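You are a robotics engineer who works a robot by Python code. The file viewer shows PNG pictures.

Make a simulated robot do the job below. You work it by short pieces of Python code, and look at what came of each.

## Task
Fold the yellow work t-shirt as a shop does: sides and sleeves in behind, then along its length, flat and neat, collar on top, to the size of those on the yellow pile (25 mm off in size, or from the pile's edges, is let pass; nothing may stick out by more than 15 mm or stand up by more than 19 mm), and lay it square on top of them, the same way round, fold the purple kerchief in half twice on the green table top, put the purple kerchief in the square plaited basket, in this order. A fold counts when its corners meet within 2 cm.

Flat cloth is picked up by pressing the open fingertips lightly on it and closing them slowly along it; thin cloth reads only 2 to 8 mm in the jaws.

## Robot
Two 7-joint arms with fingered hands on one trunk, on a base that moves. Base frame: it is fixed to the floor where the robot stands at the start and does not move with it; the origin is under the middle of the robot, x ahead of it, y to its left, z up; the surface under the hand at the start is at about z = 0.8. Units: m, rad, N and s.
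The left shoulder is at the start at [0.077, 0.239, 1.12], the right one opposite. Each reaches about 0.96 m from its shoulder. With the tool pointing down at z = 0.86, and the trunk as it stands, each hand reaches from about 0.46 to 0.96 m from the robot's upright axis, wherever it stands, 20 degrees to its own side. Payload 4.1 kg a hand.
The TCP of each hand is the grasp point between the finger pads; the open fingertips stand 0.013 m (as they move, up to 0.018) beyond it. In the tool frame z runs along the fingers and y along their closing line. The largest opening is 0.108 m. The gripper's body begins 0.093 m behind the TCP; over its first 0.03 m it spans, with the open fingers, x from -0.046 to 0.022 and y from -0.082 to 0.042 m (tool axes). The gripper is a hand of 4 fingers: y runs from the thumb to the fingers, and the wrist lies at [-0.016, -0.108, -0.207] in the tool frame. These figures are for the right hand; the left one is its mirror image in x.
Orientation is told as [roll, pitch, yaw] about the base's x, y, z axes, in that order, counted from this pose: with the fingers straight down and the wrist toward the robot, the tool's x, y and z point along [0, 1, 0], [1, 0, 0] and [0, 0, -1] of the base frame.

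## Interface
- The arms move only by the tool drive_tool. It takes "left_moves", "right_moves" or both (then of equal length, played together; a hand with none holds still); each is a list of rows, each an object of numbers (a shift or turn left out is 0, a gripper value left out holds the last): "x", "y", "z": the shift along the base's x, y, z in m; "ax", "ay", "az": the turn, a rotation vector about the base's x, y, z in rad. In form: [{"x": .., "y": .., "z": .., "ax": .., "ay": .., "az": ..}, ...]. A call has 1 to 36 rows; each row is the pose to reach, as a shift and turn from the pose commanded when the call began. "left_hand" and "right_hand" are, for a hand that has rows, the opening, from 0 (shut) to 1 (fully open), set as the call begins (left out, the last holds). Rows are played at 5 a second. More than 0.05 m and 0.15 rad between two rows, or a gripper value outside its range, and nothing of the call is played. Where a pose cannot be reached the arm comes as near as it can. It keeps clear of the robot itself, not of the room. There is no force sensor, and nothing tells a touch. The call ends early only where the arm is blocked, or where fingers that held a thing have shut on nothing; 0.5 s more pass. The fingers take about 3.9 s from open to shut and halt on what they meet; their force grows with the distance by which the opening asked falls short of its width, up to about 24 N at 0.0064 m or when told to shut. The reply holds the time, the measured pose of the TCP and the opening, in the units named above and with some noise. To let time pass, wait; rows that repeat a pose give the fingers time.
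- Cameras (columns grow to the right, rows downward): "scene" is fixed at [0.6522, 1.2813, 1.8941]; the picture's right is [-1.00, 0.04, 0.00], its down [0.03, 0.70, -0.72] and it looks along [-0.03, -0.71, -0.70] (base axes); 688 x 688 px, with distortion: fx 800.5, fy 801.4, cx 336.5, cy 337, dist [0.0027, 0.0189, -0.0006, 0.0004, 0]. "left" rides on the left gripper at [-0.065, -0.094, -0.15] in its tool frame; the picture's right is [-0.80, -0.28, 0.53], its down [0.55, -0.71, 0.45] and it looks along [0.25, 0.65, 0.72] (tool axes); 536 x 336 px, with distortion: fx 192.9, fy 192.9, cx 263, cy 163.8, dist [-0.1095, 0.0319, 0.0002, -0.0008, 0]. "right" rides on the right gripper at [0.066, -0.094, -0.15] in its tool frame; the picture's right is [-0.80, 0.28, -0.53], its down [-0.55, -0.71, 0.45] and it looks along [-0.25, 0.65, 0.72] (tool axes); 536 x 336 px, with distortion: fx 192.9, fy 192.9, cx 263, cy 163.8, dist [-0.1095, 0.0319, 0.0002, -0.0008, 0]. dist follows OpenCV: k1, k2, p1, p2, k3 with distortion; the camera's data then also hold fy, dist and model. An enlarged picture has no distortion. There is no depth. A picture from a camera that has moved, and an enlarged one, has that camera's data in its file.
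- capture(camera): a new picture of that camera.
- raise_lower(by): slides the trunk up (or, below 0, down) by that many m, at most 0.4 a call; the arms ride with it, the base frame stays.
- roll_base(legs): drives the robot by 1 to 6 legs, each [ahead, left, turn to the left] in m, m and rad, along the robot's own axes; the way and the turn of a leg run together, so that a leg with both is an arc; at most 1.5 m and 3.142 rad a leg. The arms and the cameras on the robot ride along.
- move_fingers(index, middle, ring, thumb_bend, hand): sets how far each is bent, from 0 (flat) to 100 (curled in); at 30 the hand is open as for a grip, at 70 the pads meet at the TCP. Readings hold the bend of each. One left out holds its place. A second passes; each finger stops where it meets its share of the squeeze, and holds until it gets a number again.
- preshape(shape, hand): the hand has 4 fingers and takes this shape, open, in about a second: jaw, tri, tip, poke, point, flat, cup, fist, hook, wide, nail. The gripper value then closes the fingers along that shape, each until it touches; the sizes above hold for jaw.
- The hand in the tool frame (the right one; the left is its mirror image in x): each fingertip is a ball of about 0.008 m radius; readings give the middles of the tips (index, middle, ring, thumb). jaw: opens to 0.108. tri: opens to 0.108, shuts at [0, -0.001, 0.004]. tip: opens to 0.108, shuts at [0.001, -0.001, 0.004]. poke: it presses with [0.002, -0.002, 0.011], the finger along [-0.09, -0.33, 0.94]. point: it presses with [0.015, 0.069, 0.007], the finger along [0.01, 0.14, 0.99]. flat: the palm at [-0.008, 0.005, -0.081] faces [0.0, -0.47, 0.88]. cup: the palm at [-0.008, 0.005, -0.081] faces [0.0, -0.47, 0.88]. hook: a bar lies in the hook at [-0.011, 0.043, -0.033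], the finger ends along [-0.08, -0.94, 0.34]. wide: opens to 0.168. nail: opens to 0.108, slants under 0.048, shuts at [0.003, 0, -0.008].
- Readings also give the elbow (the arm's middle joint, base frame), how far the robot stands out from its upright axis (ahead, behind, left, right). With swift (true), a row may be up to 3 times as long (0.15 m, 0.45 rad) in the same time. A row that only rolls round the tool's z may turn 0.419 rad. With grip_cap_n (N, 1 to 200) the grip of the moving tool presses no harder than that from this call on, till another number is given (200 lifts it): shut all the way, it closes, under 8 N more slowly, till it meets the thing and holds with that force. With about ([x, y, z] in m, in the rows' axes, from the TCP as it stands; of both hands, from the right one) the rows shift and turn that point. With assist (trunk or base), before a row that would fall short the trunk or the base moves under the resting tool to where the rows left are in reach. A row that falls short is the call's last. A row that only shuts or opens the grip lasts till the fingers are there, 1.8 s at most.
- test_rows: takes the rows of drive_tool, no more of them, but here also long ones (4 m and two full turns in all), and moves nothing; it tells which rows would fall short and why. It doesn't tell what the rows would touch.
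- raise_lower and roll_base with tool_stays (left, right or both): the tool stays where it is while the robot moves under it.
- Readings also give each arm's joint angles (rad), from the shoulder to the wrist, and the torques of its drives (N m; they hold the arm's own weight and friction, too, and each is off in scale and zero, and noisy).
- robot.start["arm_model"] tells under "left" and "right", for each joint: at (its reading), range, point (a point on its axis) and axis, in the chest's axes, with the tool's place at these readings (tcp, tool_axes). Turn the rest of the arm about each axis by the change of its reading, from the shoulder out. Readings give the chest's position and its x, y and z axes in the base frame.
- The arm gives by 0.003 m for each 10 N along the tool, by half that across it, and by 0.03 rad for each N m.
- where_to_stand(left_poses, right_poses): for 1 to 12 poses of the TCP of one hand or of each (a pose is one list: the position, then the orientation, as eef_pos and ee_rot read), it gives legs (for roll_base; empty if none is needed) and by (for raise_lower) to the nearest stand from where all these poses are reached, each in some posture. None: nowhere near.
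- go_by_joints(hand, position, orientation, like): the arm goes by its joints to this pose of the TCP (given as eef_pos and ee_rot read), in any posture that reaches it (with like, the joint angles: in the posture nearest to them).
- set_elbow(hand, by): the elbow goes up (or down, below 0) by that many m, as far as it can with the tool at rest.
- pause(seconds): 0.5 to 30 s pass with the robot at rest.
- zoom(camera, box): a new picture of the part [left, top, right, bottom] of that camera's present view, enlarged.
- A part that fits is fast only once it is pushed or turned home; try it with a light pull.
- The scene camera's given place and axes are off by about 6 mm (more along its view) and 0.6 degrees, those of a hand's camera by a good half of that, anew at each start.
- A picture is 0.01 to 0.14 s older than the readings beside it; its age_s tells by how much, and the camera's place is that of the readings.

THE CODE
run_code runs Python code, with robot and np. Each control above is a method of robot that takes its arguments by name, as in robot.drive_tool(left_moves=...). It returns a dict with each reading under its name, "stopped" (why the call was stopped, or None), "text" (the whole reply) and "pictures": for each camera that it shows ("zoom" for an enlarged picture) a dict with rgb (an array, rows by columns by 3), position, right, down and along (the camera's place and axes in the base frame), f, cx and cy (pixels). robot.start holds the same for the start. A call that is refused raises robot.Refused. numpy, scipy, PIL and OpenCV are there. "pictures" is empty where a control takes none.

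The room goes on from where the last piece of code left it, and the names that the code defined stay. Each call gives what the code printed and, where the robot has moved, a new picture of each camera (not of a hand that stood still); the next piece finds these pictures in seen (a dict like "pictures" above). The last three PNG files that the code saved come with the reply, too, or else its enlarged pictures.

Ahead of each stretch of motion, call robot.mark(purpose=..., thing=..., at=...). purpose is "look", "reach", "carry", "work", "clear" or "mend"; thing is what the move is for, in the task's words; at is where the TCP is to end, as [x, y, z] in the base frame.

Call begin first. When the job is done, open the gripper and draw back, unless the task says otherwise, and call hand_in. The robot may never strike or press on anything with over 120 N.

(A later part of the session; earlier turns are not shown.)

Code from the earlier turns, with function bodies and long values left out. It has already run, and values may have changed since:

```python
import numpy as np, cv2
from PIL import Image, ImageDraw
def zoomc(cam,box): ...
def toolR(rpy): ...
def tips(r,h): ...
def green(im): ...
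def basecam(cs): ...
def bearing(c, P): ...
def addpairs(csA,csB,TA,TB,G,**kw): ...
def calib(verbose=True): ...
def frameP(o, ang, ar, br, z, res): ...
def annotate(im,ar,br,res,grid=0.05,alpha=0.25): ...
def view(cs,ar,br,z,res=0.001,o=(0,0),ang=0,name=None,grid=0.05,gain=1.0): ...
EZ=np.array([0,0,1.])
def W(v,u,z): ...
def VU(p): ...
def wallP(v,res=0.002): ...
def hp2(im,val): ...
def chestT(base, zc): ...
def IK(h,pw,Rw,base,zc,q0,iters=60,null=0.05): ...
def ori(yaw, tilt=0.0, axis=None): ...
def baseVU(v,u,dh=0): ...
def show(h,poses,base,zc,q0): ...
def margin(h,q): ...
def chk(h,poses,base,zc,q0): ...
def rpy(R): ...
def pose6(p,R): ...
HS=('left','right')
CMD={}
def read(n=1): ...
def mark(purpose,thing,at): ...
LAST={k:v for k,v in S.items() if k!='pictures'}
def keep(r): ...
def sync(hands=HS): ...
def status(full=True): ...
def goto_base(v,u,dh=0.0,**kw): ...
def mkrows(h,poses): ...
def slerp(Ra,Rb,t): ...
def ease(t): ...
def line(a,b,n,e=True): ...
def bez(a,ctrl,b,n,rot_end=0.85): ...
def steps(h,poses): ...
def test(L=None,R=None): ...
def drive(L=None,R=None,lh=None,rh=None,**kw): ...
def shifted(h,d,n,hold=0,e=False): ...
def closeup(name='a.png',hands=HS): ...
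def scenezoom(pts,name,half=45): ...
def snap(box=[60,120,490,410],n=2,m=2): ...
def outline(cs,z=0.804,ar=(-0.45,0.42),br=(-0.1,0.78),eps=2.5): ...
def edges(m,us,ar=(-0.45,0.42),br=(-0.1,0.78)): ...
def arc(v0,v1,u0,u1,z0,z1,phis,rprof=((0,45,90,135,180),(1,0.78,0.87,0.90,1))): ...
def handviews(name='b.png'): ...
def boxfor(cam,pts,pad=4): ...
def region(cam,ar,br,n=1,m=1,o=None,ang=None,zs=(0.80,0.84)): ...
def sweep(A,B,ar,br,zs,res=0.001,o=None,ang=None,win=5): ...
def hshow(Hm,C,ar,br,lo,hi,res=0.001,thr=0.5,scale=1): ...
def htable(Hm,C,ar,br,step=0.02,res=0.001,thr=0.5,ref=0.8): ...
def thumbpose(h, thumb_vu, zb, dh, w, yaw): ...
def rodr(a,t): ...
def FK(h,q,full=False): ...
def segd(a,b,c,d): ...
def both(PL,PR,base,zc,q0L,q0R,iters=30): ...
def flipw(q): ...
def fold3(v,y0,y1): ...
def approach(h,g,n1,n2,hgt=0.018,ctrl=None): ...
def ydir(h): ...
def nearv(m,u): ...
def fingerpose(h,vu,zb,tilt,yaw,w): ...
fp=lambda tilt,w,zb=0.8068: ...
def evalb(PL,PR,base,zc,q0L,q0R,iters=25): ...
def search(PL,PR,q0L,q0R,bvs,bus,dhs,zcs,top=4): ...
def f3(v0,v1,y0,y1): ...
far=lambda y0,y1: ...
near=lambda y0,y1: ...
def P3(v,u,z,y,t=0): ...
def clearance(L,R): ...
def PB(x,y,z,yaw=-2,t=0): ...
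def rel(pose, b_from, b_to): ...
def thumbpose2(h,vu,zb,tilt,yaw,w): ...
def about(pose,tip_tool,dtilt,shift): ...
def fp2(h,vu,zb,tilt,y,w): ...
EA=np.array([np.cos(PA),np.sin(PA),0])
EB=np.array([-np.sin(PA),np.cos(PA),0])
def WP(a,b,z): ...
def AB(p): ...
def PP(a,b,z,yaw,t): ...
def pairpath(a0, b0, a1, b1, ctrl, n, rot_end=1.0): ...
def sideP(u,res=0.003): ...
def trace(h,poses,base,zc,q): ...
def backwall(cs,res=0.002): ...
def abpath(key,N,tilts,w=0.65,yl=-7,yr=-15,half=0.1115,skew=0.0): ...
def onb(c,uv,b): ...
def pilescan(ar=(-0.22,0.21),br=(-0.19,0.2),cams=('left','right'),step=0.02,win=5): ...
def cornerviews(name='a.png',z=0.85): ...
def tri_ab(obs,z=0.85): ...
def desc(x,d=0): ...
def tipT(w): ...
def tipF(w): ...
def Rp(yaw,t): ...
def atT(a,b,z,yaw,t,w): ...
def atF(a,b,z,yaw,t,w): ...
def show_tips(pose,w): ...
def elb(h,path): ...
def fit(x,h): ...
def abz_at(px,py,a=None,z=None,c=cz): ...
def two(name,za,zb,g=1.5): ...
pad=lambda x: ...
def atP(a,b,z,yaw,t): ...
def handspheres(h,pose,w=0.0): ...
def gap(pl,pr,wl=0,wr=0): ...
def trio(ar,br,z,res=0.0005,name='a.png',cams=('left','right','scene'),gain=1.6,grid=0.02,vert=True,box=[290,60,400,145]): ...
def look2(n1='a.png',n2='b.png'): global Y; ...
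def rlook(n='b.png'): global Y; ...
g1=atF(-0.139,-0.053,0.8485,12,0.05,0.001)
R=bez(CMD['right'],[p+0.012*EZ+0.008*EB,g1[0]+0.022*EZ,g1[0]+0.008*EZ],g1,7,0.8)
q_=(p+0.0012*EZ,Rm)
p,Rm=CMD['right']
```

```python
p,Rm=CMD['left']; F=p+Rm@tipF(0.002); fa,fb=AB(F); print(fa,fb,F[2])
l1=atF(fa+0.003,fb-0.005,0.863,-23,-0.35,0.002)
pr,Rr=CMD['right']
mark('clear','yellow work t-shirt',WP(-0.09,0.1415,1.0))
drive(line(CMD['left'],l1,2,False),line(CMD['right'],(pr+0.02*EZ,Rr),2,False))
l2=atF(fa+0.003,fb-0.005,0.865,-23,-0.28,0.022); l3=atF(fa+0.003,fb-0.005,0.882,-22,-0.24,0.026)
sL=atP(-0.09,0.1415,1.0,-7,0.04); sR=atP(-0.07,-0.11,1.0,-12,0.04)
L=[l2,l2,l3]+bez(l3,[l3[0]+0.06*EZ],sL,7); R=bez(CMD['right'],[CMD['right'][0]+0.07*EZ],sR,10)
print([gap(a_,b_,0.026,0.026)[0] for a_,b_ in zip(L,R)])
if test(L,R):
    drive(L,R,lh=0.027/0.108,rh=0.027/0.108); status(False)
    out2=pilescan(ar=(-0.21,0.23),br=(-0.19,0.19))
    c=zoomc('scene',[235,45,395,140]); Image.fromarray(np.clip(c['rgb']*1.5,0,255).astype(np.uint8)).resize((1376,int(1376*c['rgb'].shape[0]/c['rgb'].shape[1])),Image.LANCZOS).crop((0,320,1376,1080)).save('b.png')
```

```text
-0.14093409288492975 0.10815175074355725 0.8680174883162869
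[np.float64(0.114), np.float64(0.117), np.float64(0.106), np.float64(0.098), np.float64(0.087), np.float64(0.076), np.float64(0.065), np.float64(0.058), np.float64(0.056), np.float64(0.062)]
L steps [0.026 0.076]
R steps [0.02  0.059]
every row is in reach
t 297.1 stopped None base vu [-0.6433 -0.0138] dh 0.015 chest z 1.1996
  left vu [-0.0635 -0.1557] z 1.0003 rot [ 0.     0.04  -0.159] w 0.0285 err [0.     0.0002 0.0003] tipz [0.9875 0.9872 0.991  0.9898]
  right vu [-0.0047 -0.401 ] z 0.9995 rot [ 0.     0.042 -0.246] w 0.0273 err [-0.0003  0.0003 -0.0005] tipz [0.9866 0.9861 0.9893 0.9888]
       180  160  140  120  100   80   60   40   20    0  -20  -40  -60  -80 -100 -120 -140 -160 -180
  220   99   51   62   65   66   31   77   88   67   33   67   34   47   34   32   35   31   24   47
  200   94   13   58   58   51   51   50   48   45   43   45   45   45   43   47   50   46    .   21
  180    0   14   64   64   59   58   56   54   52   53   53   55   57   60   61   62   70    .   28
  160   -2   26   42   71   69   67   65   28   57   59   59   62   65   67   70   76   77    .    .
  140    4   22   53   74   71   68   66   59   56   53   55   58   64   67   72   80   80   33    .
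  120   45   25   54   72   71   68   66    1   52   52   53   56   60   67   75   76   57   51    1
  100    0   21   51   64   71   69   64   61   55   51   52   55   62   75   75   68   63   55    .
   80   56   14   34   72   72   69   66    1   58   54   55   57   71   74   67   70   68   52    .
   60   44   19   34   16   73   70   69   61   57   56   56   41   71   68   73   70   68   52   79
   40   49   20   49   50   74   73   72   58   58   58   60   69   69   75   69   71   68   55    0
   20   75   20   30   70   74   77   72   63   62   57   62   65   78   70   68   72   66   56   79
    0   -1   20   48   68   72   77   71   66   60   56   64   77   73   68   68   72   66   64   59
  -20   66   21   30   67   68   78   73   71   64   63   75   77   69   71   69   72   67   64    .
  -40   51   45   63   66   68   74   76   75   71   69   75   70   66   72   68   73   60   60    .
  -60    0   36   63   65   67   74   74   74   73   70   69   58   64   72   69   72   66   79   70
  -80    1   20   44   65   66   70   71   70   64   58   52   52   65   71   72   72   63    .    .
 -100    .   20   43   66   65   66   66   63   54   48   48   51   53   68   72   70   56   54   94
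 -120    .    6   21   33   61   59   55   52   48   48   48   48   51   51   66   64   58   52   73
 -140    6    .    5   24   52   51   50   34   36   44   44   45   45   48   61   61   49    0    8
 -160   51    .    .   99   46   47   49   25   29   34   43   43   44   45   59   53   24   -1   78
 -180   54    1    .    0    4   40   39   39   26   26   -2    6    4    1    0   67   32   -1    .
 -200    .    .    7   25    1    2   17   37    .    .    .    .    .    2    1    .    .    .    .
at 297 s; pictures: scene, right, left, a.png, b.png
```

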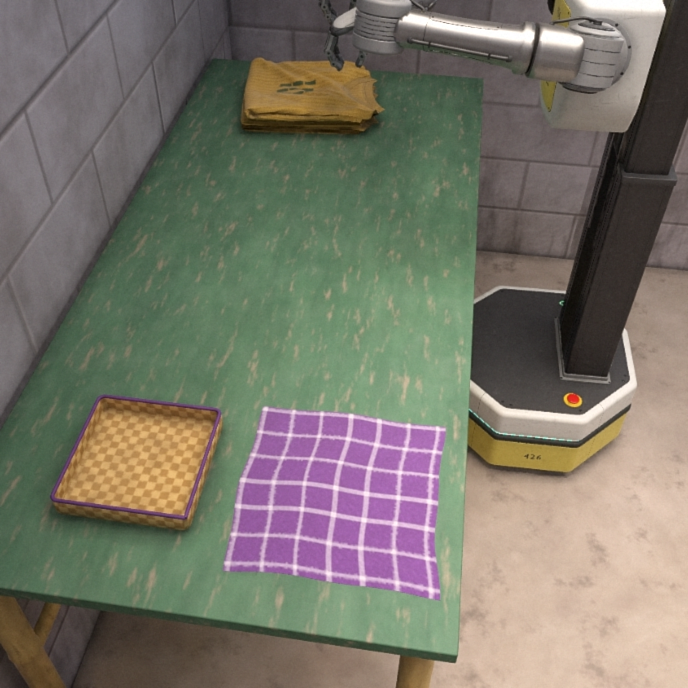

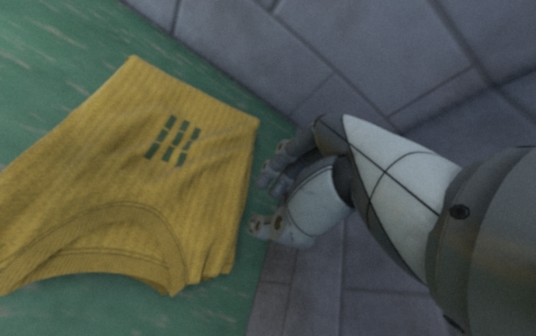

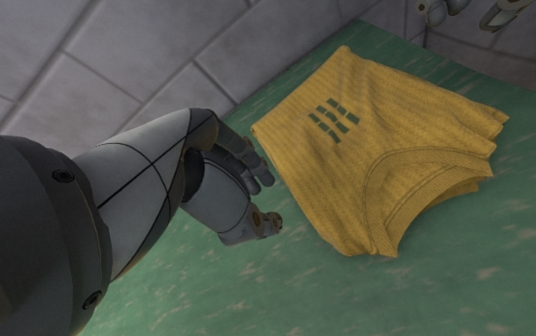

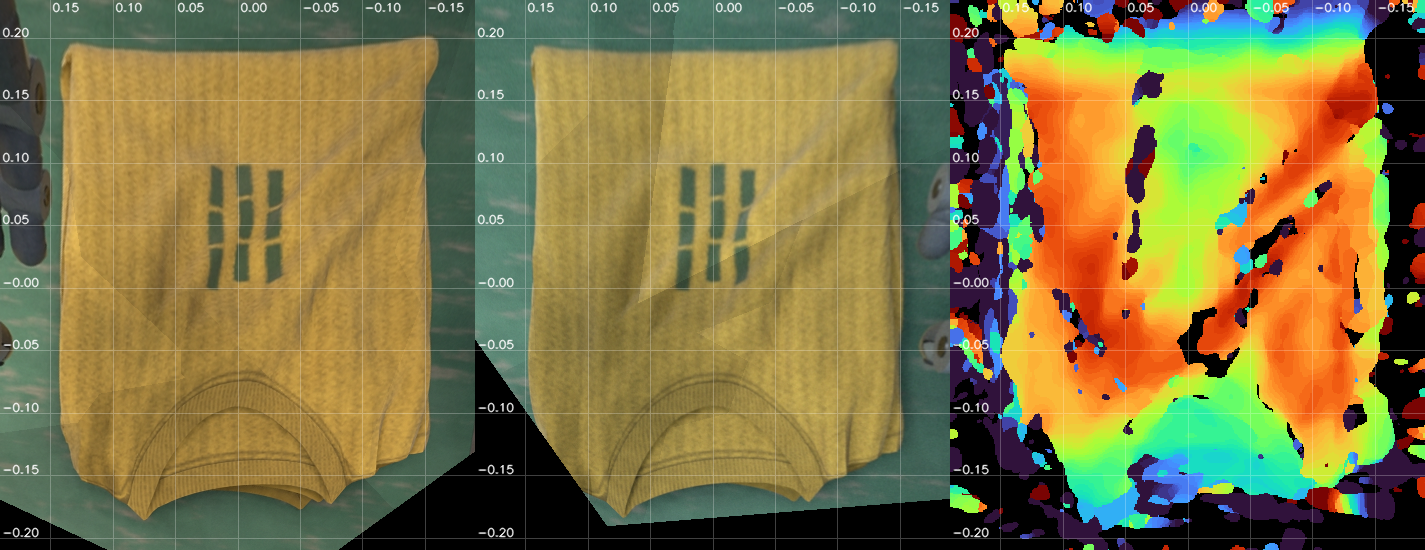

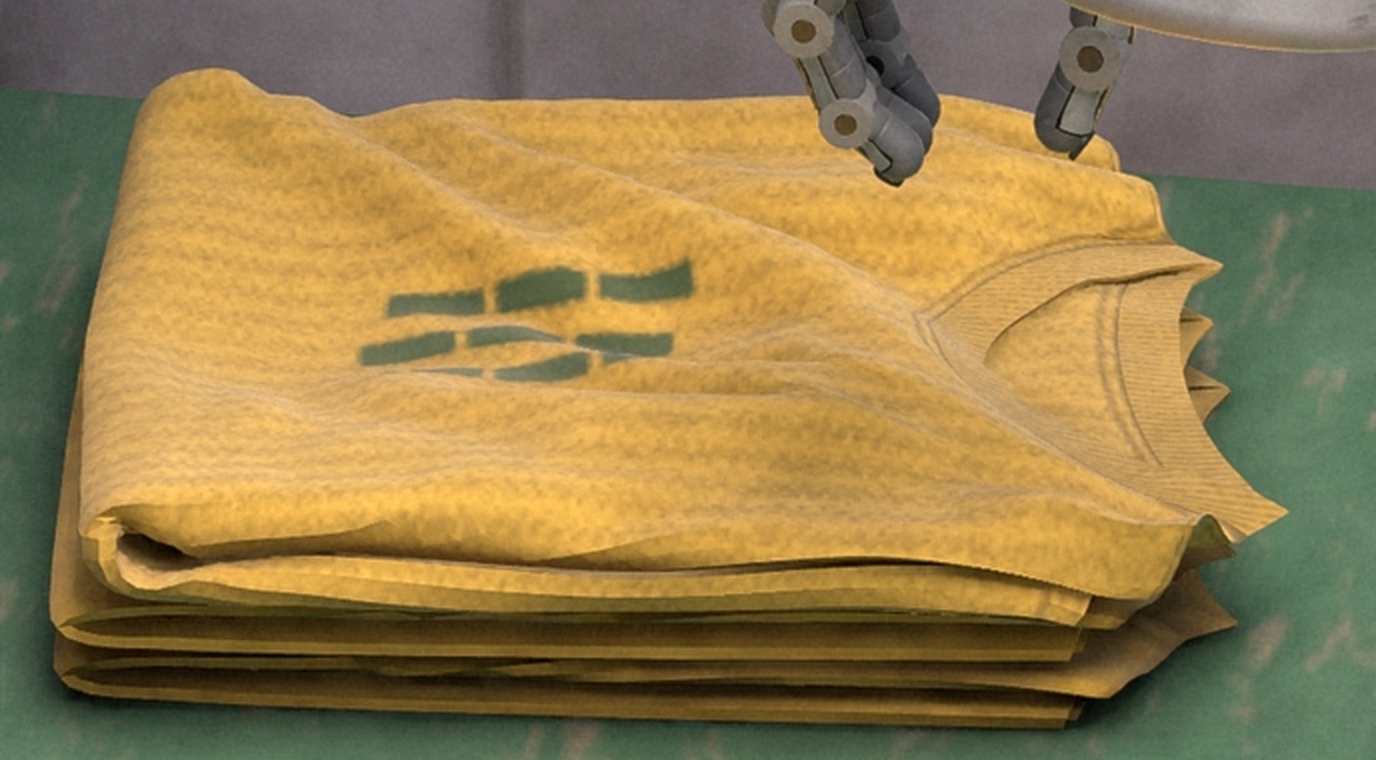

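```python
mark('work','yellow work t-shirt (pat it flat)',WP(0.06,0.09,0.80))
keep(robot.preshape(shape='flat',hand='left')); keep(robot.preshape(shape='flat',hand='right'))
for h in HS:
    p=np.array(LAST[h+'_eef_pos']); Rm=toolR(LAST[h+'_ee_rot']); print(h,np.round((tips(LAST,h)-p)@Rm,4))
two('a.png',zoomc('scene',[280,0,400,100])['rgb'],robot.capture(camera='left')['pictures']['left']['rgb'],g=1.3)
```

```text
left [[-0.0129  0.1041 -0.0276]
 [ 0.0106  0.1148 -0.0204]
 [ 0.0352  0.105  -0.026 ]
 [-0.0138  0.0539 -0.0295]]
right [[ 0.0122  0.0981 -0.0212]
 [-0.0116  0.1118 -0.0179]
 [-0.0335  0.0973 -0.0187]
 [ 0.0134  0.0514 -0.0277]]
at 299 s; pictures: scene, right, left, a.png
```

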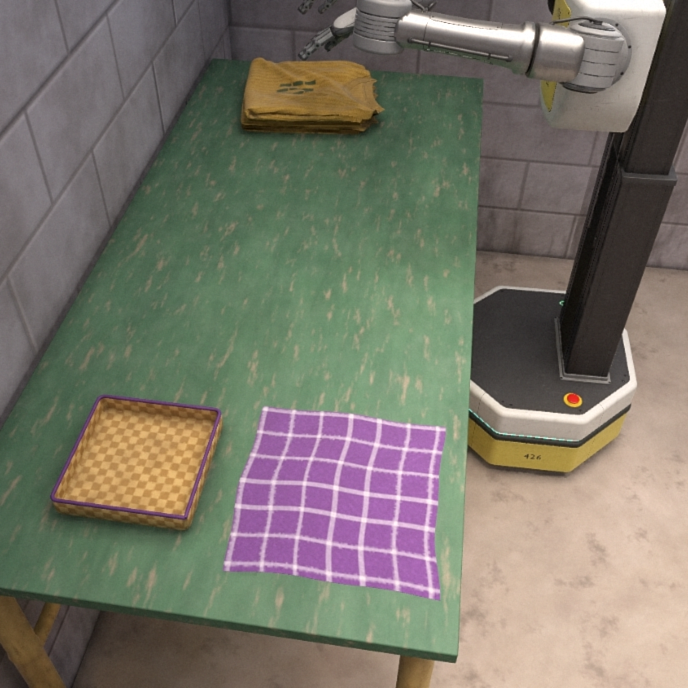

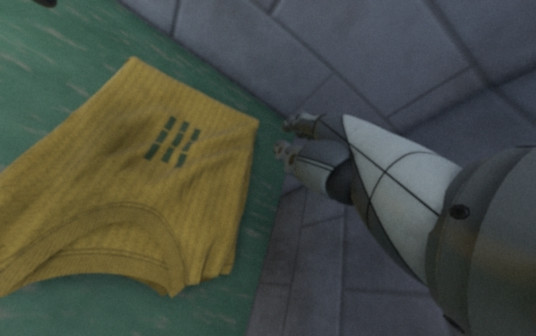

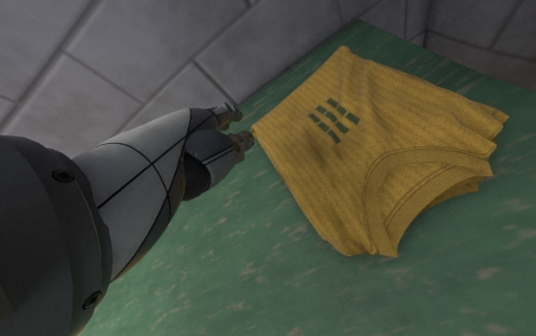

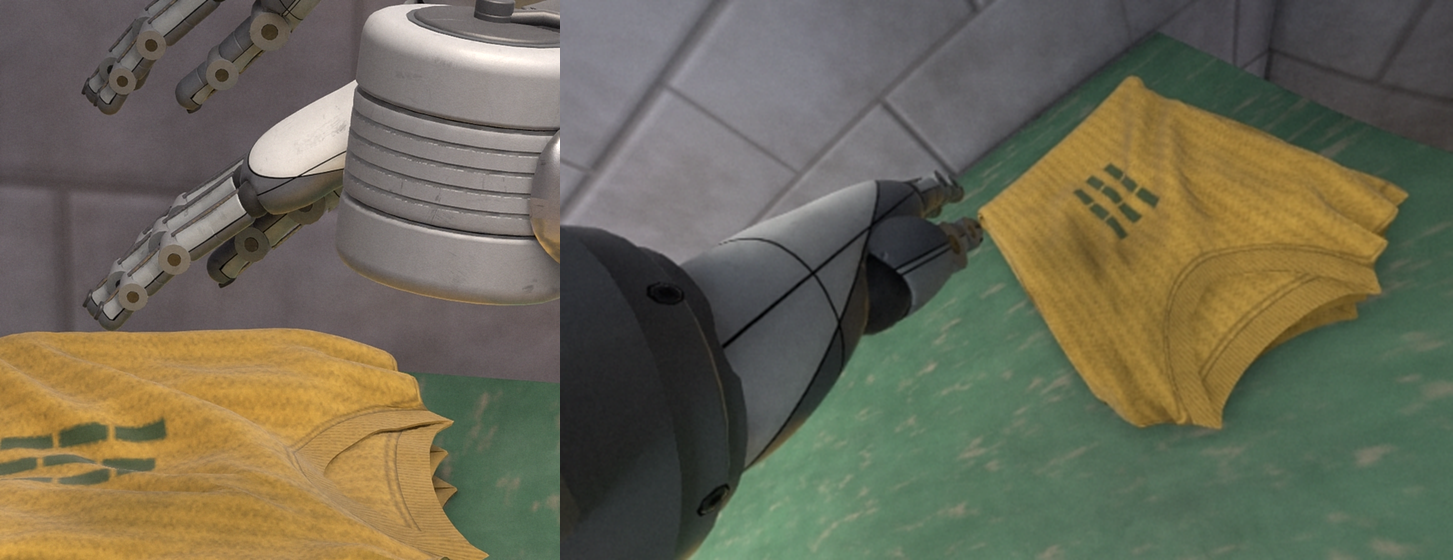

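```python
status(False)
TH={'right':np.array([0.0136,0.053,-0.0285]),'left':np.array([-0.0136,0.053,-0.0285])}
def atTh(h,a,b,z,yaw,t): R_=Rp(yaw,t); return (WP(a,b,z)-R_@TH[h],R_)
pL=atTh('left',0.055,0.085,0.859,6,-0.38); pR=atTh('right',0.15,-0.122,0.859,-16,-0.38)
upL=(pL[0]+0.04*EZ,pL[1]); upR=(pR[0]+0.04*EZ,pR[1])
L=bez(CMD['left'],[upL[0]+0.08*EZ],upL,10)+line(upL,pL,4)+[pL]*2
R=bez(CMD['right'],[upR[0]+0.08*EZ],upR,10)+line(upR,pR,4)+[pR]*2
print([float(gap(a_,b_)[0]) for a_,b_ in zip(L,R)])
for h,ps in (('left',pL),('right',pR)):
    s_=handspheres(h,ps)[-20:]; print(h,'lowest body/camera',np.round((s_[:,2]-s_[:,3]).min(),3))
ok=test(L,R); clearance(L,R)
```

```text
t 298.9 stopped None base vu [-0.6433 -0.0138] dh 0.015 chest z 1.1996
  left vu [-0.0636 -0.1559] z 0.9999 rot [ 0.002  0.038 -0.159] w 0.1038 err [-0.0002  0.     -0.0001] tipz [1.0155 1.0079 1.014  1.0193]
  right vu [-0.0047 -0.4012] z 0.9998 rot [ 0.004  0.038 -0.246] w 0.1038 err [-0.0004  0.0001 -0.0002] tipz [1.0093 1.0054 1.0067 1.0176]
[0.059, 0.055, 0.051, 0.049, 0.048, 0.049, 0.049, 0.048, 0.048, 0.049, 0.049, 0.049, 0.049, 0.049, 0.049, 0.049]
left lowest body/camera 0.888
right lowest body/camera 0.888
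L steps [0.025 0.067]
R steps [0.034 0.06 ]
every row is in reach
clearance [0.24 0.24 0.23 0.23 0.22 0.21 0.2  0.19 0.19 0.19 0.19 0.19 0.19 0.19 0.19 0.19]
at 299 s; pictures: scene
```

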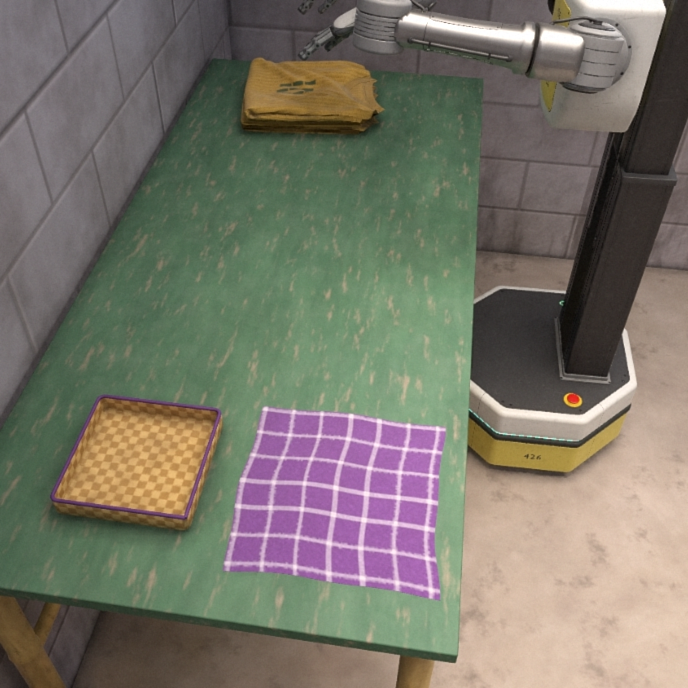

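```python
pL2=(pL[0]+0.003*EZ,pL[1]); pR2=(pR[0]+0.003*EZ,pR[1])
drive(L[:10]+line(upL,pL2,5),R[:10]+line(upR,pR2,5)); status(False)
c=zoomc('scene',[225,35,395,140]); Image.fromarray(np.clip(c['rgb']*1.5,0,255).astype(np.uint8)).resize((1376,int(1376*c['rgb'].shape[0]/c['rgb'].shape[1])),Image.LANCZOS).crop((0,250,1376,1100)).save('b.png')
```

```text
t 302.4 stopped None base vu [-0.6432 -0.0138] dh 0.015 chest z 1.1992
  left vu [ 0.0477 -0.1859] z 0.8162 rot [ 0.003 -0.381  0.063] w 0.1038 err [-0.0001  0.      0.0003] tipz [0.8715 0.8699 0.8715 0.8556]
  right vu [ 0.1749 -0.387 ] z 0.8157 rot [ 0.    -0.379 -0.314] w 0.1038 err [ 0.0001  0.0004 -0.0002] tipz [0.8715 0.8699 0.8706 0.8554]
at 302 s; pictures: scene, right, left, b.png
```

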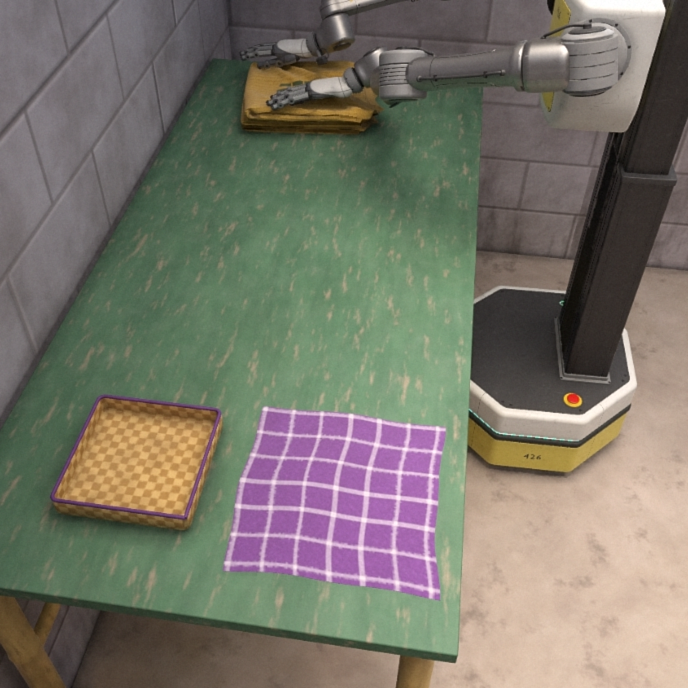

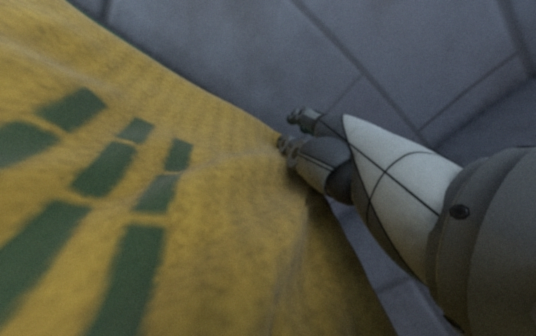

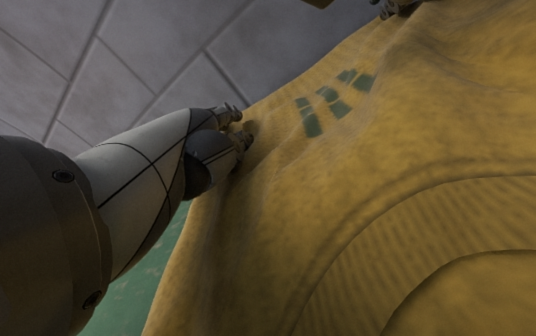

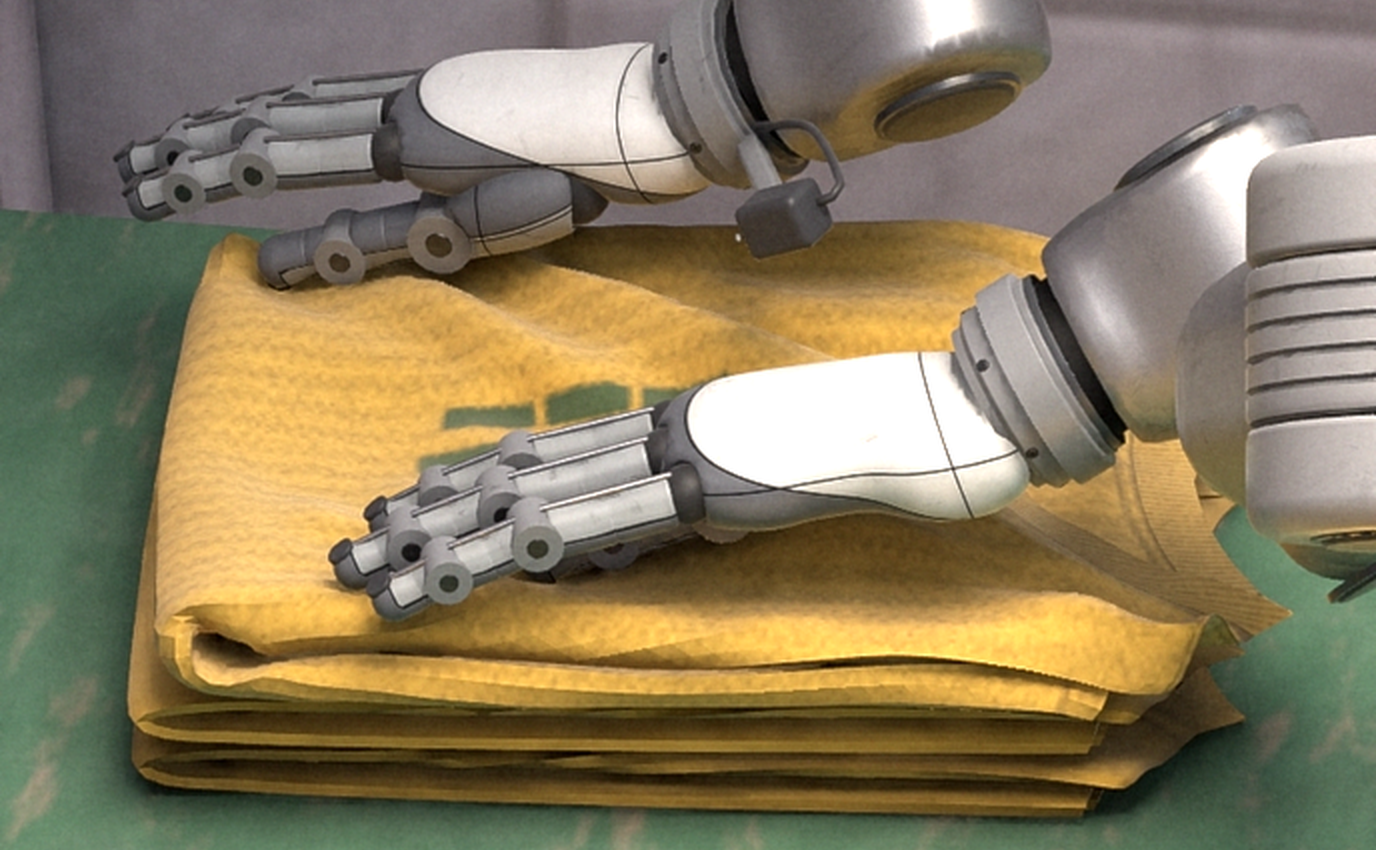

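```python
a_=(CMD['left'][0]-0.006*EZ,CMD['left'][1]); b_=(CMD['right'][0]-0.006*EZ,CMD['right'][1])
drive(line(CMD['left'],a_,2,False),line(CMD['right'],b_,2,False)); status(False)
sL=atP(-0.03,0.1415,0.98,-5,0.0); sR=atP(0.0,-0.13,0.98,-12,0.0)
L=bez(CMD['left'],[CMD['left'][0]+0.11*EZ],sL,9); R=bez(CMD['right'],[CMD['right'][0]+0.11*EZ],sR,9)
if test(L,R):
    drive(L,R); status(False)
    out3=pilescan(ar=(-0.21,0.23),br=(-0.19,0.19))
    c=zoomc('scene',[235,45,395,140]); Image.fromarray(np.clip(c['rgb']*1.5,0,255).astype(np.uint8)).resize((1376,int(1376*c['rgb'].shape[0]/c['rgb'].shape[1])),Image.LANCZOS).crop((0,320,1376,1080)).save('b.png')
```

```text
t 303.3 stopped None base vu [-0.6433 -0.0138] dh 0.015 chest z 1.1991
  left vu [ 0.0474 -0.1862] z 0.8103 rot [ 0.002 -0.38   0.066] w 0.1038 err [-0.0004 -0.0002  0.0004] tipz [0.8655 0.8638 0.8655 0.8506]
  right vu [ 0.1744 -0.3874] z 0.8103 rot [ 0.    -0.379 -0.316] w 0.1038 err [-0.0004  0.0001  0.0004] tipz [0.8661 0.8645 0.8652 0.8509]
L steps [0.026 0.066]
R steps [0.028 0.06 ]
every row is in reach
t 305.6 stopped None base vu [-0.6433 -0.0138] dh 0.015 chest z 1.1984
  left vu [-0.0044 -0.1464] z 0.9806 rot [-0.005 -0.007 -0.117] w 0.1038 err [-0.0003  0.0001  0.0006] tipz [1.     0.9937 0.9992 1.0026]
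  right vu [ 0.0672 -0.4098] z 0.9796 rot [ 0.002 -0.003 -0.246] w 0.1038 err [-0.0007  0.0003 -0.0004] tipz [0.9992 0.9933 0.9974 1.0018]
       180  160  140  120  100   80   60   40   20    0  -20  -40  -60  -80 -100 -120 -140 -160 -180
  220   96   85   64   11   68   30   32   81   79   80   69   33   47   73   29    0   64   10   44
  200   77    5   71   49   47   45   47   49   50   49   49   46   50   50   36   53   64    .   42
  180    5   65   50   49   63   63   61   60   50   49   60   50   53   55   57   57   62    .   95
  160    8   50   42   71   69   66   64   62   62   55   61   64   65   66   67   71   66   96   99
  140   59   23   51   70   68   34   35   58   52   50   50   58   60   62   62   63   63   52   99
  120   92   31   52   62   63   64   62   55   51   48   49   52   57   62   64   65   55   53    .
  100    2   22   52   67   65   61   61    2   75   48   49   53   59   69   40   64   54   54    .
   80   73   30   51   67   67   59   60    2   56   51   51   54   66   67   63   69   53   51   47
   60   30   22   35   68   66   57   63   57   56   54   54   40   66   23   70   70   70   50   85
   40   31   23   17   63   65   27   61   55   55   55   55   66   66   73   66   70   70   52    .
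   20    .   22   12   66   67   68   60   57   62   55   60   63   77   66   66   72   68   54    .
    0   -2   23   24   16   67   70   66   62   60   55   61   76   68   67   67   71   67   64    .
  -20   21   24   31   12    3   72   69   69   63   62   74   76   66   69   67   72   68   54    .
  -40    .   23   31   -1   33   29   73   71   68   68   74   70   65   70   67   71   70   60    .
  -60    .   23   31   30   28   27   72   72   71   70   68   56   65   70   68   71   69   61    .
  -80    .   23   31   41   19   19   15   66   69   66   55   52   63   69   71   72   68    .    .
 -100   40   22   29   20    5   10   12   56   47   47   48   50   53   68   52    .    .    .    .
 -120    .    .   20    .    .    .    .   48   47   47   47   49   52   51    .    .    .    .    .
 -140    6    .    .    .    .    .    .   40   39   37   33   29   72   28    0    .    .    .    .
 -160   31   27   25   60    .    .   38   38   36   66   42   10    4    .    .    .    .    .    .
 -180    .    .   25   24    .   40   38   38   36    .    .    .    .    .    .    .    .    .    .
 -200    .    .    .    .    .    .    .   59   53    .    8    .    .    .    .    .    .    .    .
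at 306 s; pictures: scene, right, left, a.png, b.png
```

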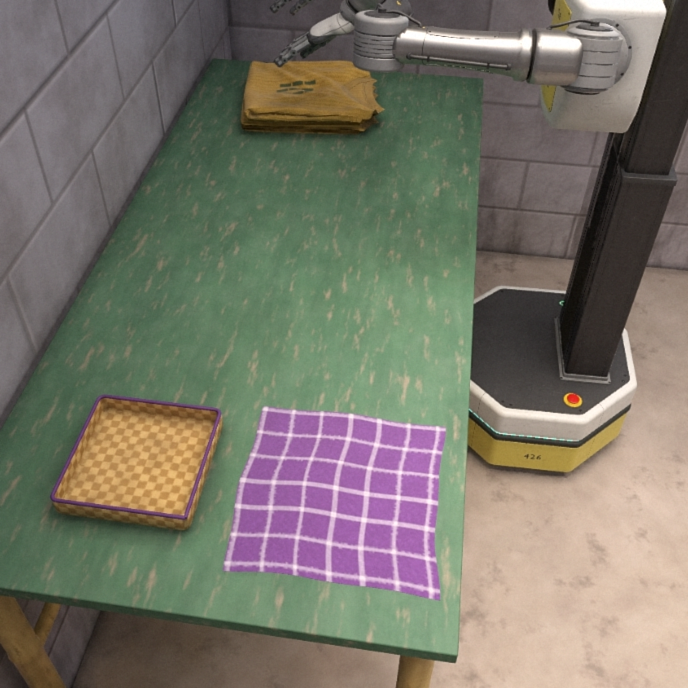

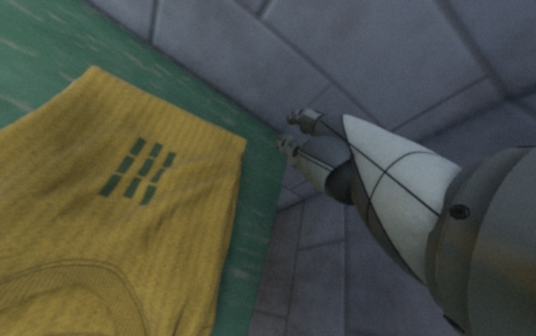

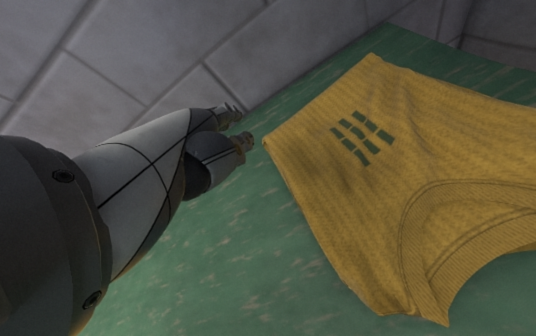

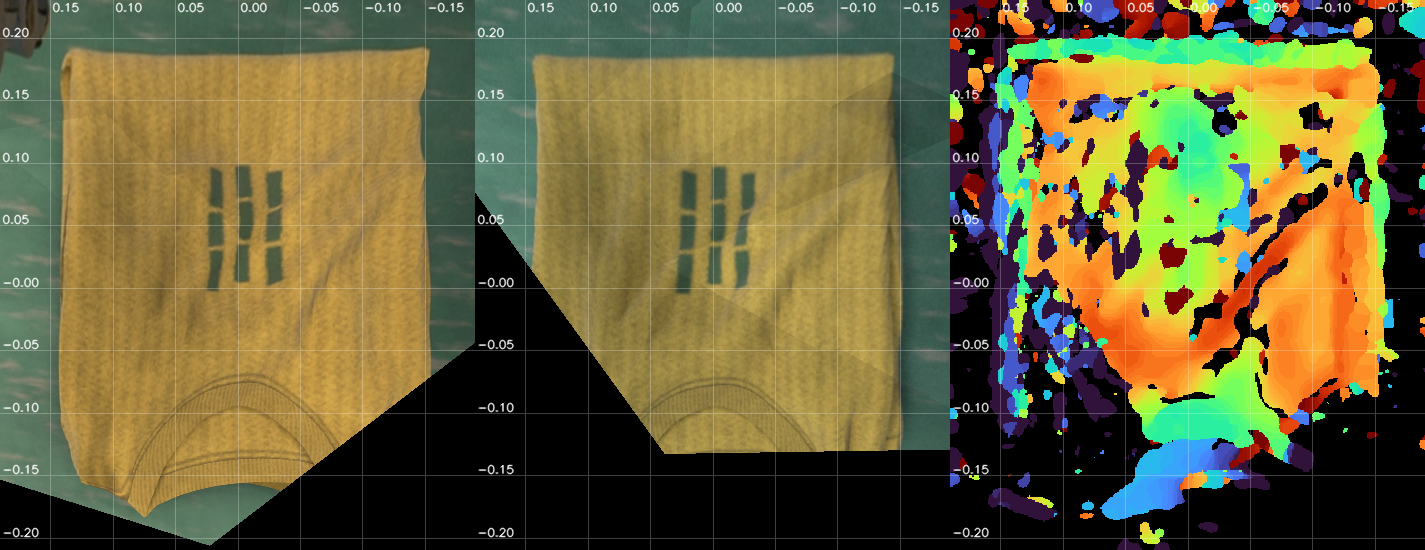

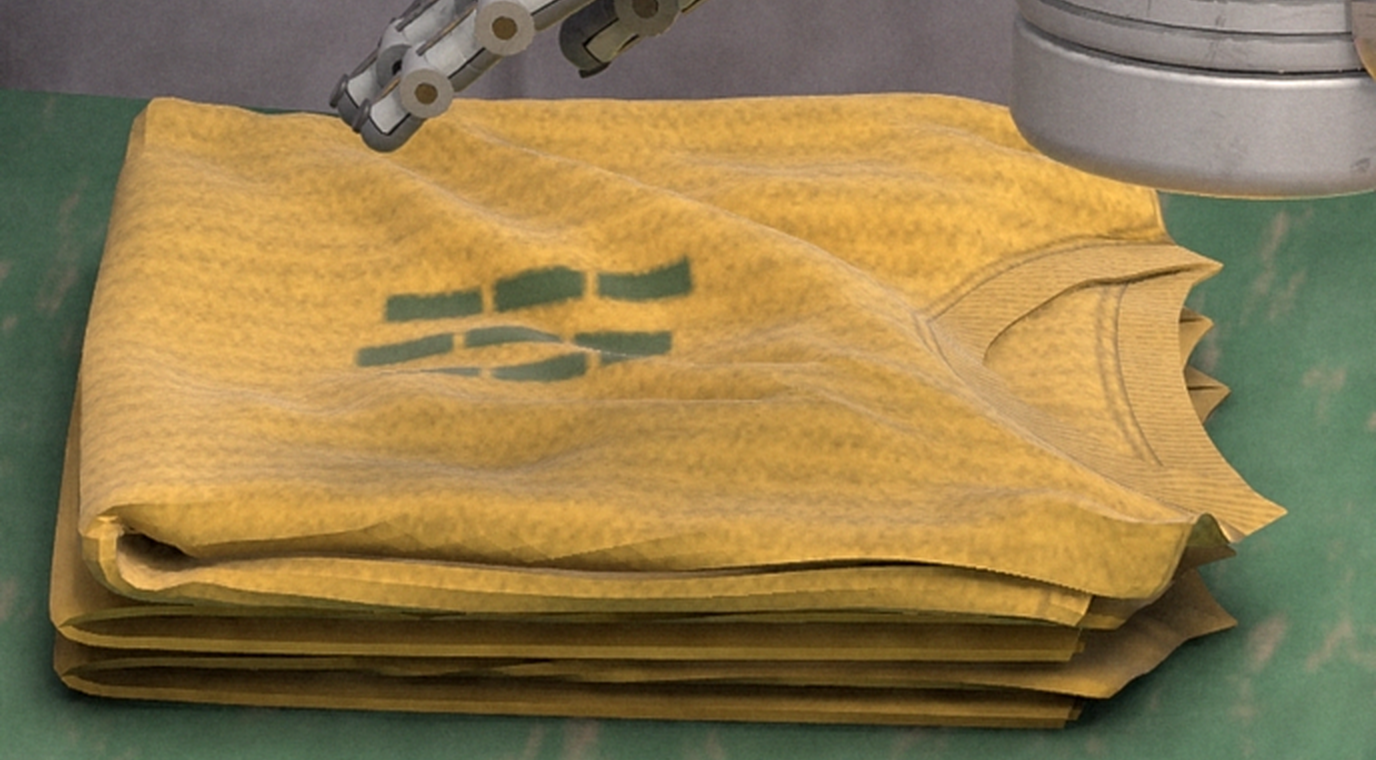

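```python
def patseq(h,spots,n0=7,n=6,zc=0.8575,hop=0.036,start=None):
    cur=CMD[h] if start is None else start; out=[]
    for k,s in enumerate(spots):
        z=s[3] if len(s)>3 else zc
        g=atTh(h,s[0],s[1],z,s[2],-0.38); m=n0 if k==0 else n
        up0=cur[0]+(hop*1.5*EZ if k else 0); up1=g[0]+hop*1.5*EZ*(1 if z<0.87 else 0)
        out+=bez(cur,[up0,up1],g,m,0.75)+[g]; cur=g
    return out
SL=[(0.165,0.110,5),(0.065,0.112,5),(-0.03,0.108,5),(-0.02,0.05,-8)]
SR=[(0.055,-0.112,-12),(-0.03,-0.108,-12),(0.085,-0.092,-30),(0.16,-0.075,-15)]
L=patseq('left',SL,8,7); R=patseq('right',SR,8,7)
print(len(L),[float(gap(a_,b_)[0]) for a_,b_ in zip(L,R)])
print([round(p_[0][2],3) for p_ in L])
ok=test(L,R); clearance(L,R)
```

```text
33 [0.073, 0.06, 0.042, 0.031, 0.035, 0.043, 0.051, 0.052, 0.052, 0.052, 0.051, 0.048, 0.044, 0.041, 0.04, 0.039, 0.039, 0.027, -0.003, -0.034, 0.011, 0.014, 0.015, 0.016, 0.016, 0.018, 0.018, 0.015, 0.014, 0.015, 0.017, 0.017, 0.017]
[np.float64(0.978), np.float64(0.967), np.float64(0.946), np.float64(0.916), np.float64(0.882), np.float64(0.85), np.float64(0.826), np.float64(0.811), np.float64(0.811), np.float64(0.826), np.float64(0.841), np.float64(0.851), np.float64(0.851), np.float64(0.841), np.float64(0.826), np.float64(0.811), np.float64(0.811), np.float64(0.826), np.float64(0.841), np.float64(0.851), np.float64(0.851), np.float64(0.841), np.float64(0.826), np.float64(0.811), np.float64(0.811), np.float64(0.826), np.float64(0.841), np.float64(0.851), np.float64(0.851), np.float64(0.841), np.float64(0.826), np.float64(0.811), np.float64(0.811)]
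L steps [0.049 0.082]
R steps [0.034 0.075]
every row is in reach
clearance [0.27 0.26 0.26 0.25 0.24 0.23 0.23 0.23 0.23 0.23 0.23 0.23 0.23 0.23 0.23 0.22 0.23 0.22 0.2  0.17 0.15 0.14 0.14 0.14 0.14 0.15 0.15 0.15 0.15 0.14 0.14
 0.14 0.14]
at 306 s; pictures: scene
```

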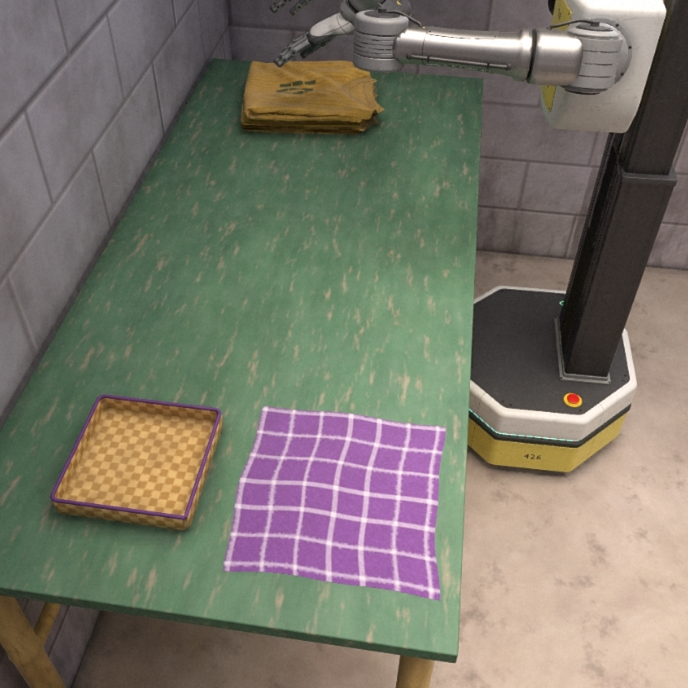

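```python
def hop(cur,g,down=True,up=True,n=3):
    out=[]; a_=(cur[0]+0.024*EZ,cur[1]) if up else cur; b_=(g[0]+0.026*EZ,g[1]) if down else g
    if up: out.append(a_)
    m=n+(0 if up else 1)+(0 if down else 2)
    out+=[(a_[0]+(b_[0]-a_[0])*(0.7*t+0.3*ease(t))+0.016*np.sin(np.pi*t)*EZ,slerp(a_[1],b_[1],t)) for t in np.arange(1,m+1)/m]
    if down: out+=[(g[0]+0.008*EZ,g[1]),g]
    return out
zc_=0.8575
TL=lambda a,b,y,z=zc_: atTh('left',a,b,z,y,-0.38); TR=lambda a,b,y,z=zc_: atTh('right',a,b,z,y,-0.38)
sL=atP(-0.09,0.17,1.0,-5,0.02); sR=atP(-0.07,-0.13,1.0,-12,0.02)
GL=[TL(0.165,0.110,5),TL(0.065,0.112,5),TL(-0.03,0.108,5),TL(-0.015,0.052,5)]
GR=[TR(0.055,-0.112,-10),TR(-0.03,-0.108,-8),TR(0.165,-0.100,-6),TR(0.13,-0.15,-8,0.92)]
L=hop(CMD['left'],GL[0],up=False,n=5); R=hop(CMD['right'],GR[0],up=False,n=5)
for k in (1,2,3):
    n_=5 if k==2 else 3
    L+=hop(GL[k-1],GL[k],n=n_); R+=hop(GR[k-1],GR[k],down=(k<3),n=n_)
print(len(L),len(R),[float(gap(a_,b_)[0]) for a_,b_ in zip(L,R)])
ok=test(L,R); clearance(L,R)
g5=TR(0.06,-0.078,-38); g6=TR(0.0,-0.035,-42)
L2=hop(GL[3],sL,down=False,n=4); R2=[GR[3]]*2+hop(GR[3],g5,up=False,n=3)+hop(g5,g6)+hop(g6,sR,down=False,n=4); L2+=[sL]*(len(R2)-len(L2))
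print(len(L2),[float(gap(a_,b_)[0]) for a_,b_ in zip(L2,R2)]); clearance(L2,R2)
```

```text
28 28 [0.063, 0.048, 0.04, 0.043, 0.049, 0.058, 0.058, 0.058, 0.058, 0.056, 0.053, 0.052, 0.052, 0.052, 0.052, 0.022, 0.011, 0.045, 0.091, 0.1, 0.1, 0.1, 0.1, 0.088, 0.076, 0.073, 0.09, 0.098]
L steps [0.042 0.07 ]
R steps [0.045 0.064]
every row is in reach
clearance [0.27 0.26 0.25 0.25 0.24 0.24 0.24 0.24 0.24 0.24 0.24 0.24 0.24 0.24 0.24 0.23 0.23 0.23 0.23 0.24 0.24 0.24 0.24 0.23 0.22 0.22 0.23 0.24]
21 [0.087, 0.094, 0.073, 0.055, 0.035, 0.029, 0.061, 0.066, 0.051, 0.028, 0.014, 0.021, 0.037, 0.044, 0.023, 0.025, 0.054, 0.057, 0.057, 0.079, 0.103]
clearance [0.23 0.24 0.21 0.17 0.15 0.13 0.14 0.15 0.14 0.13 0.12 0.12 0.13 0.13 0.12 0.15 0.18 0.21 0.24 0.28 0.3 ]
at 306 s; pictures: scene
```

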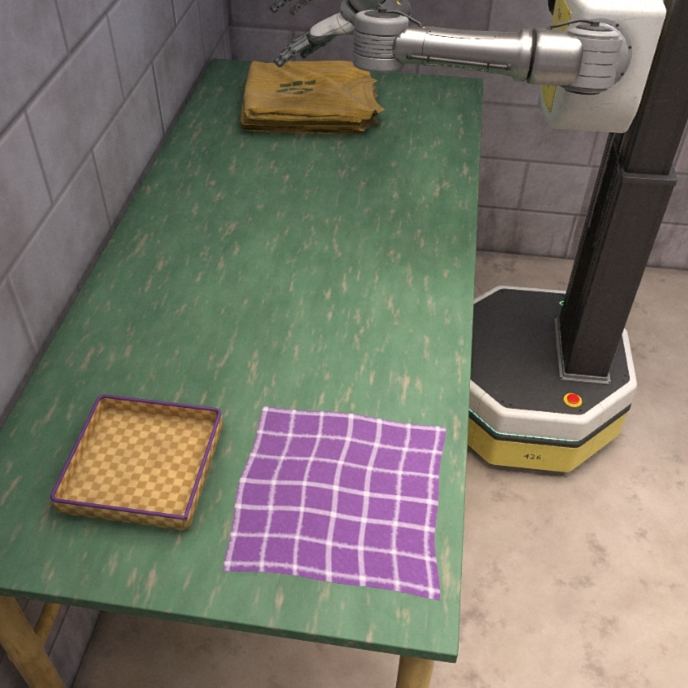

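```python
sL=atP(-0.09,0.20,1.0,-3,0.02); sR=atP(-0.08,-0.15,1.0,-12,0.02)
L=hop(CMD['left'],GL[0],up=False,n=5)+[GL[0]]; R=hop(CMD['right'],GR[0],up=False,n=5)+[GR[0]]
for k in (1,2,3):
    n_=5 if k==2 else 3
    l_=hop(GL[k-1],GL[k],n=n_)+[GL[k]]; r_=hop(GR[k-1],GR[k],down=(k<3),n=n_)+[GR[k]]
    if k==2:
        for i in range(1,5): r_[i]=(r_[i][0]-0.022*np.sin(np.pi*i/5)*EB,r_[i][1])
    L+=l_; R+=r_
print(len(L),min(float(gap(a_,b_)[0]) for a_,b_ in zip(L,R)))
if test(L,R):
    mark('work','yellow work t-shirt (pat it flat)',GL[3][0])
    drive(L,R); status(False)
    L2=hop(GL[3],sL,down=False,n=5); R2=[GR[3]]*2+hop(GR[3],g5,up=False,n=3)+[g5]+hop(g5,g6)+[g6]+hop(g6,sR,down=False,n=5); L2+=[sL]*(len(R2)-len(L2))
    print(len(L2),min(float(gap(a_,b_)[0]) for a_,b_ in zip(L2,R2)))
    if test(L2,R2):
        drive(L2,R2); status(False)
        out3=pilescan(ar=(-0.21,0.23),br=(-0.19,0.19))
        c=zoomc('scene',[235,45,395,140]); Image.fromarray(np.clip(c['rgb']*1.5,0,255).astype(np.uint8)).resize((1376,int(1376*c['rgb'].shape[0]/c['rgb'].shape[1])),Image.LANCZOS).crop((0,320,1376,1080)).save('b.png')
```

```text
32 0.032
L steps [0.042 0.07 ]
R steps [0.045 0.064]
every row is in reach
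t 312.6 stopped None base vu [-0.6432 -0.0138] dh 0.015 chest z 1.1984
  left vu [-0.016  -0.2286] z 0.8115 rot [ 0.    -0.381  0.051] w 0.1038 err [0.0002 0.     0.0001] tipz [0.8668 0.8651 0.8667 0.8517]
  right vu [ 0.1614 -0.424 ] z 0.8738 rot [ 0.    -0.38  -0.173] w 0.1038 err [ 0.0002 -0.0004 -0.0001] tipz [0.9297 0.9281 0.9287 0.9139]
24 0.032
L steps [0.037 0.06 ]
R steps [0.036 0.131]
every row is in reach
t 318.0 stopped None base vu [-0.6433 -0.0138] dh 0.015 chest z 1.1985
  left vu [-0.0727 -0.0984] z 1.0005 rot [-0.003  0.014 -0.089] w 0.1038 err [-0.0001 -0.0002  0.0005] tipz [1.0177 1.0113 1.0169 1.0225]
  right vu [-0.0089 -0.4423] z 0.9996 rot [ 0.002  0.023 -0.248] w 0.1038 err [-0.0009  0.0001 -0.0004] tipz [1.0165 1.0103 1.0147 1.0206]
       180  160  140  120  100   80   60   40   20    0  -20  -40  -60  -80 -100 -120 -140 -160 -180
  220   92   48   58   58   31   28   32   32   83   34   34   34   43   33   35   31   23   83   41
  200   74   82   61   53   50   50   44   48   49   43   44   47   46   43   46   43   34    .   99
  180   -1   73   97   62   60   58   59   57   57   55   56   59   56   54   59   61   66    .   99
  160   59   51   25   67   66   66   67   60   56   56   70   72   63   63   64   67   68   67   99
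  140   56   25   42   69   68   67   64   57   52   50   50   78   60   60   90   68   67   54   15
  120    0   24   52    7   69   66   63    4   50   48   13   52   55   60   66   67   65   56    .
  100   -1   23   52   68   69   64   62    4   51   48   48   52   56   67   62   65   66   56    .
   80   -1   23   51   66   65   63   64    3   56   49   52   53   33   58   58   67   68   52    .
   60   -2   23   18   32   65   64   65   58   55   54   53   36   20   59   59   66   66   52   67
   40   -1   -1   52   67   94   67   64   54   55   55   22   65   45   63   60   67   66   52   38
   20    0   22   41   65   65   70   69   55   56   59   61   61   69   34   61   68   54   53    .
    0   -1   22   21   64   78   71   65   56   58   86   60   70   68   66   65   65   55   55   10
  -20   22   30   53   62   14   71   58   57   66   64   68   70   65   68   60   64   61   54   60
  -40    0   23   20   61   25   71   67   67   69   64   69   70   63   69   61   68   56   54   90
  -60   -2    6   23   34   33   70   71   70   70   67   68   55   58   68   64   70   69   66   61
  -80    1    0   28   27   62   67   70   67   63   60   52   51   64   67   69   70   66   66   60
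 -100    .    0   28   17   30   63   63   60   50   47   47   50   52   68   69   68   44    .   26
 -120    .    .   28    6    5   55   56   49   47   47   47   48   51   70   81   34   17   30    .
 -140    1    .   18   19    4   25   47   46   44   44   44   45   45   57    7   54   53    .    .
 -160   45   47    .   19   10   41   46   42   43    2   43   43   43    9    .   96   88   78   69
 -180   49   49    .    9    3   40   39   43    1   35   87   47    2    .    .    .    .    .    .
 -200    .    .    .   94   89    3   44    .   16   69    .   11    .    .    .    .    .    .    .
at 318 s; pictures: scene, right, left, a.png, b.png
```

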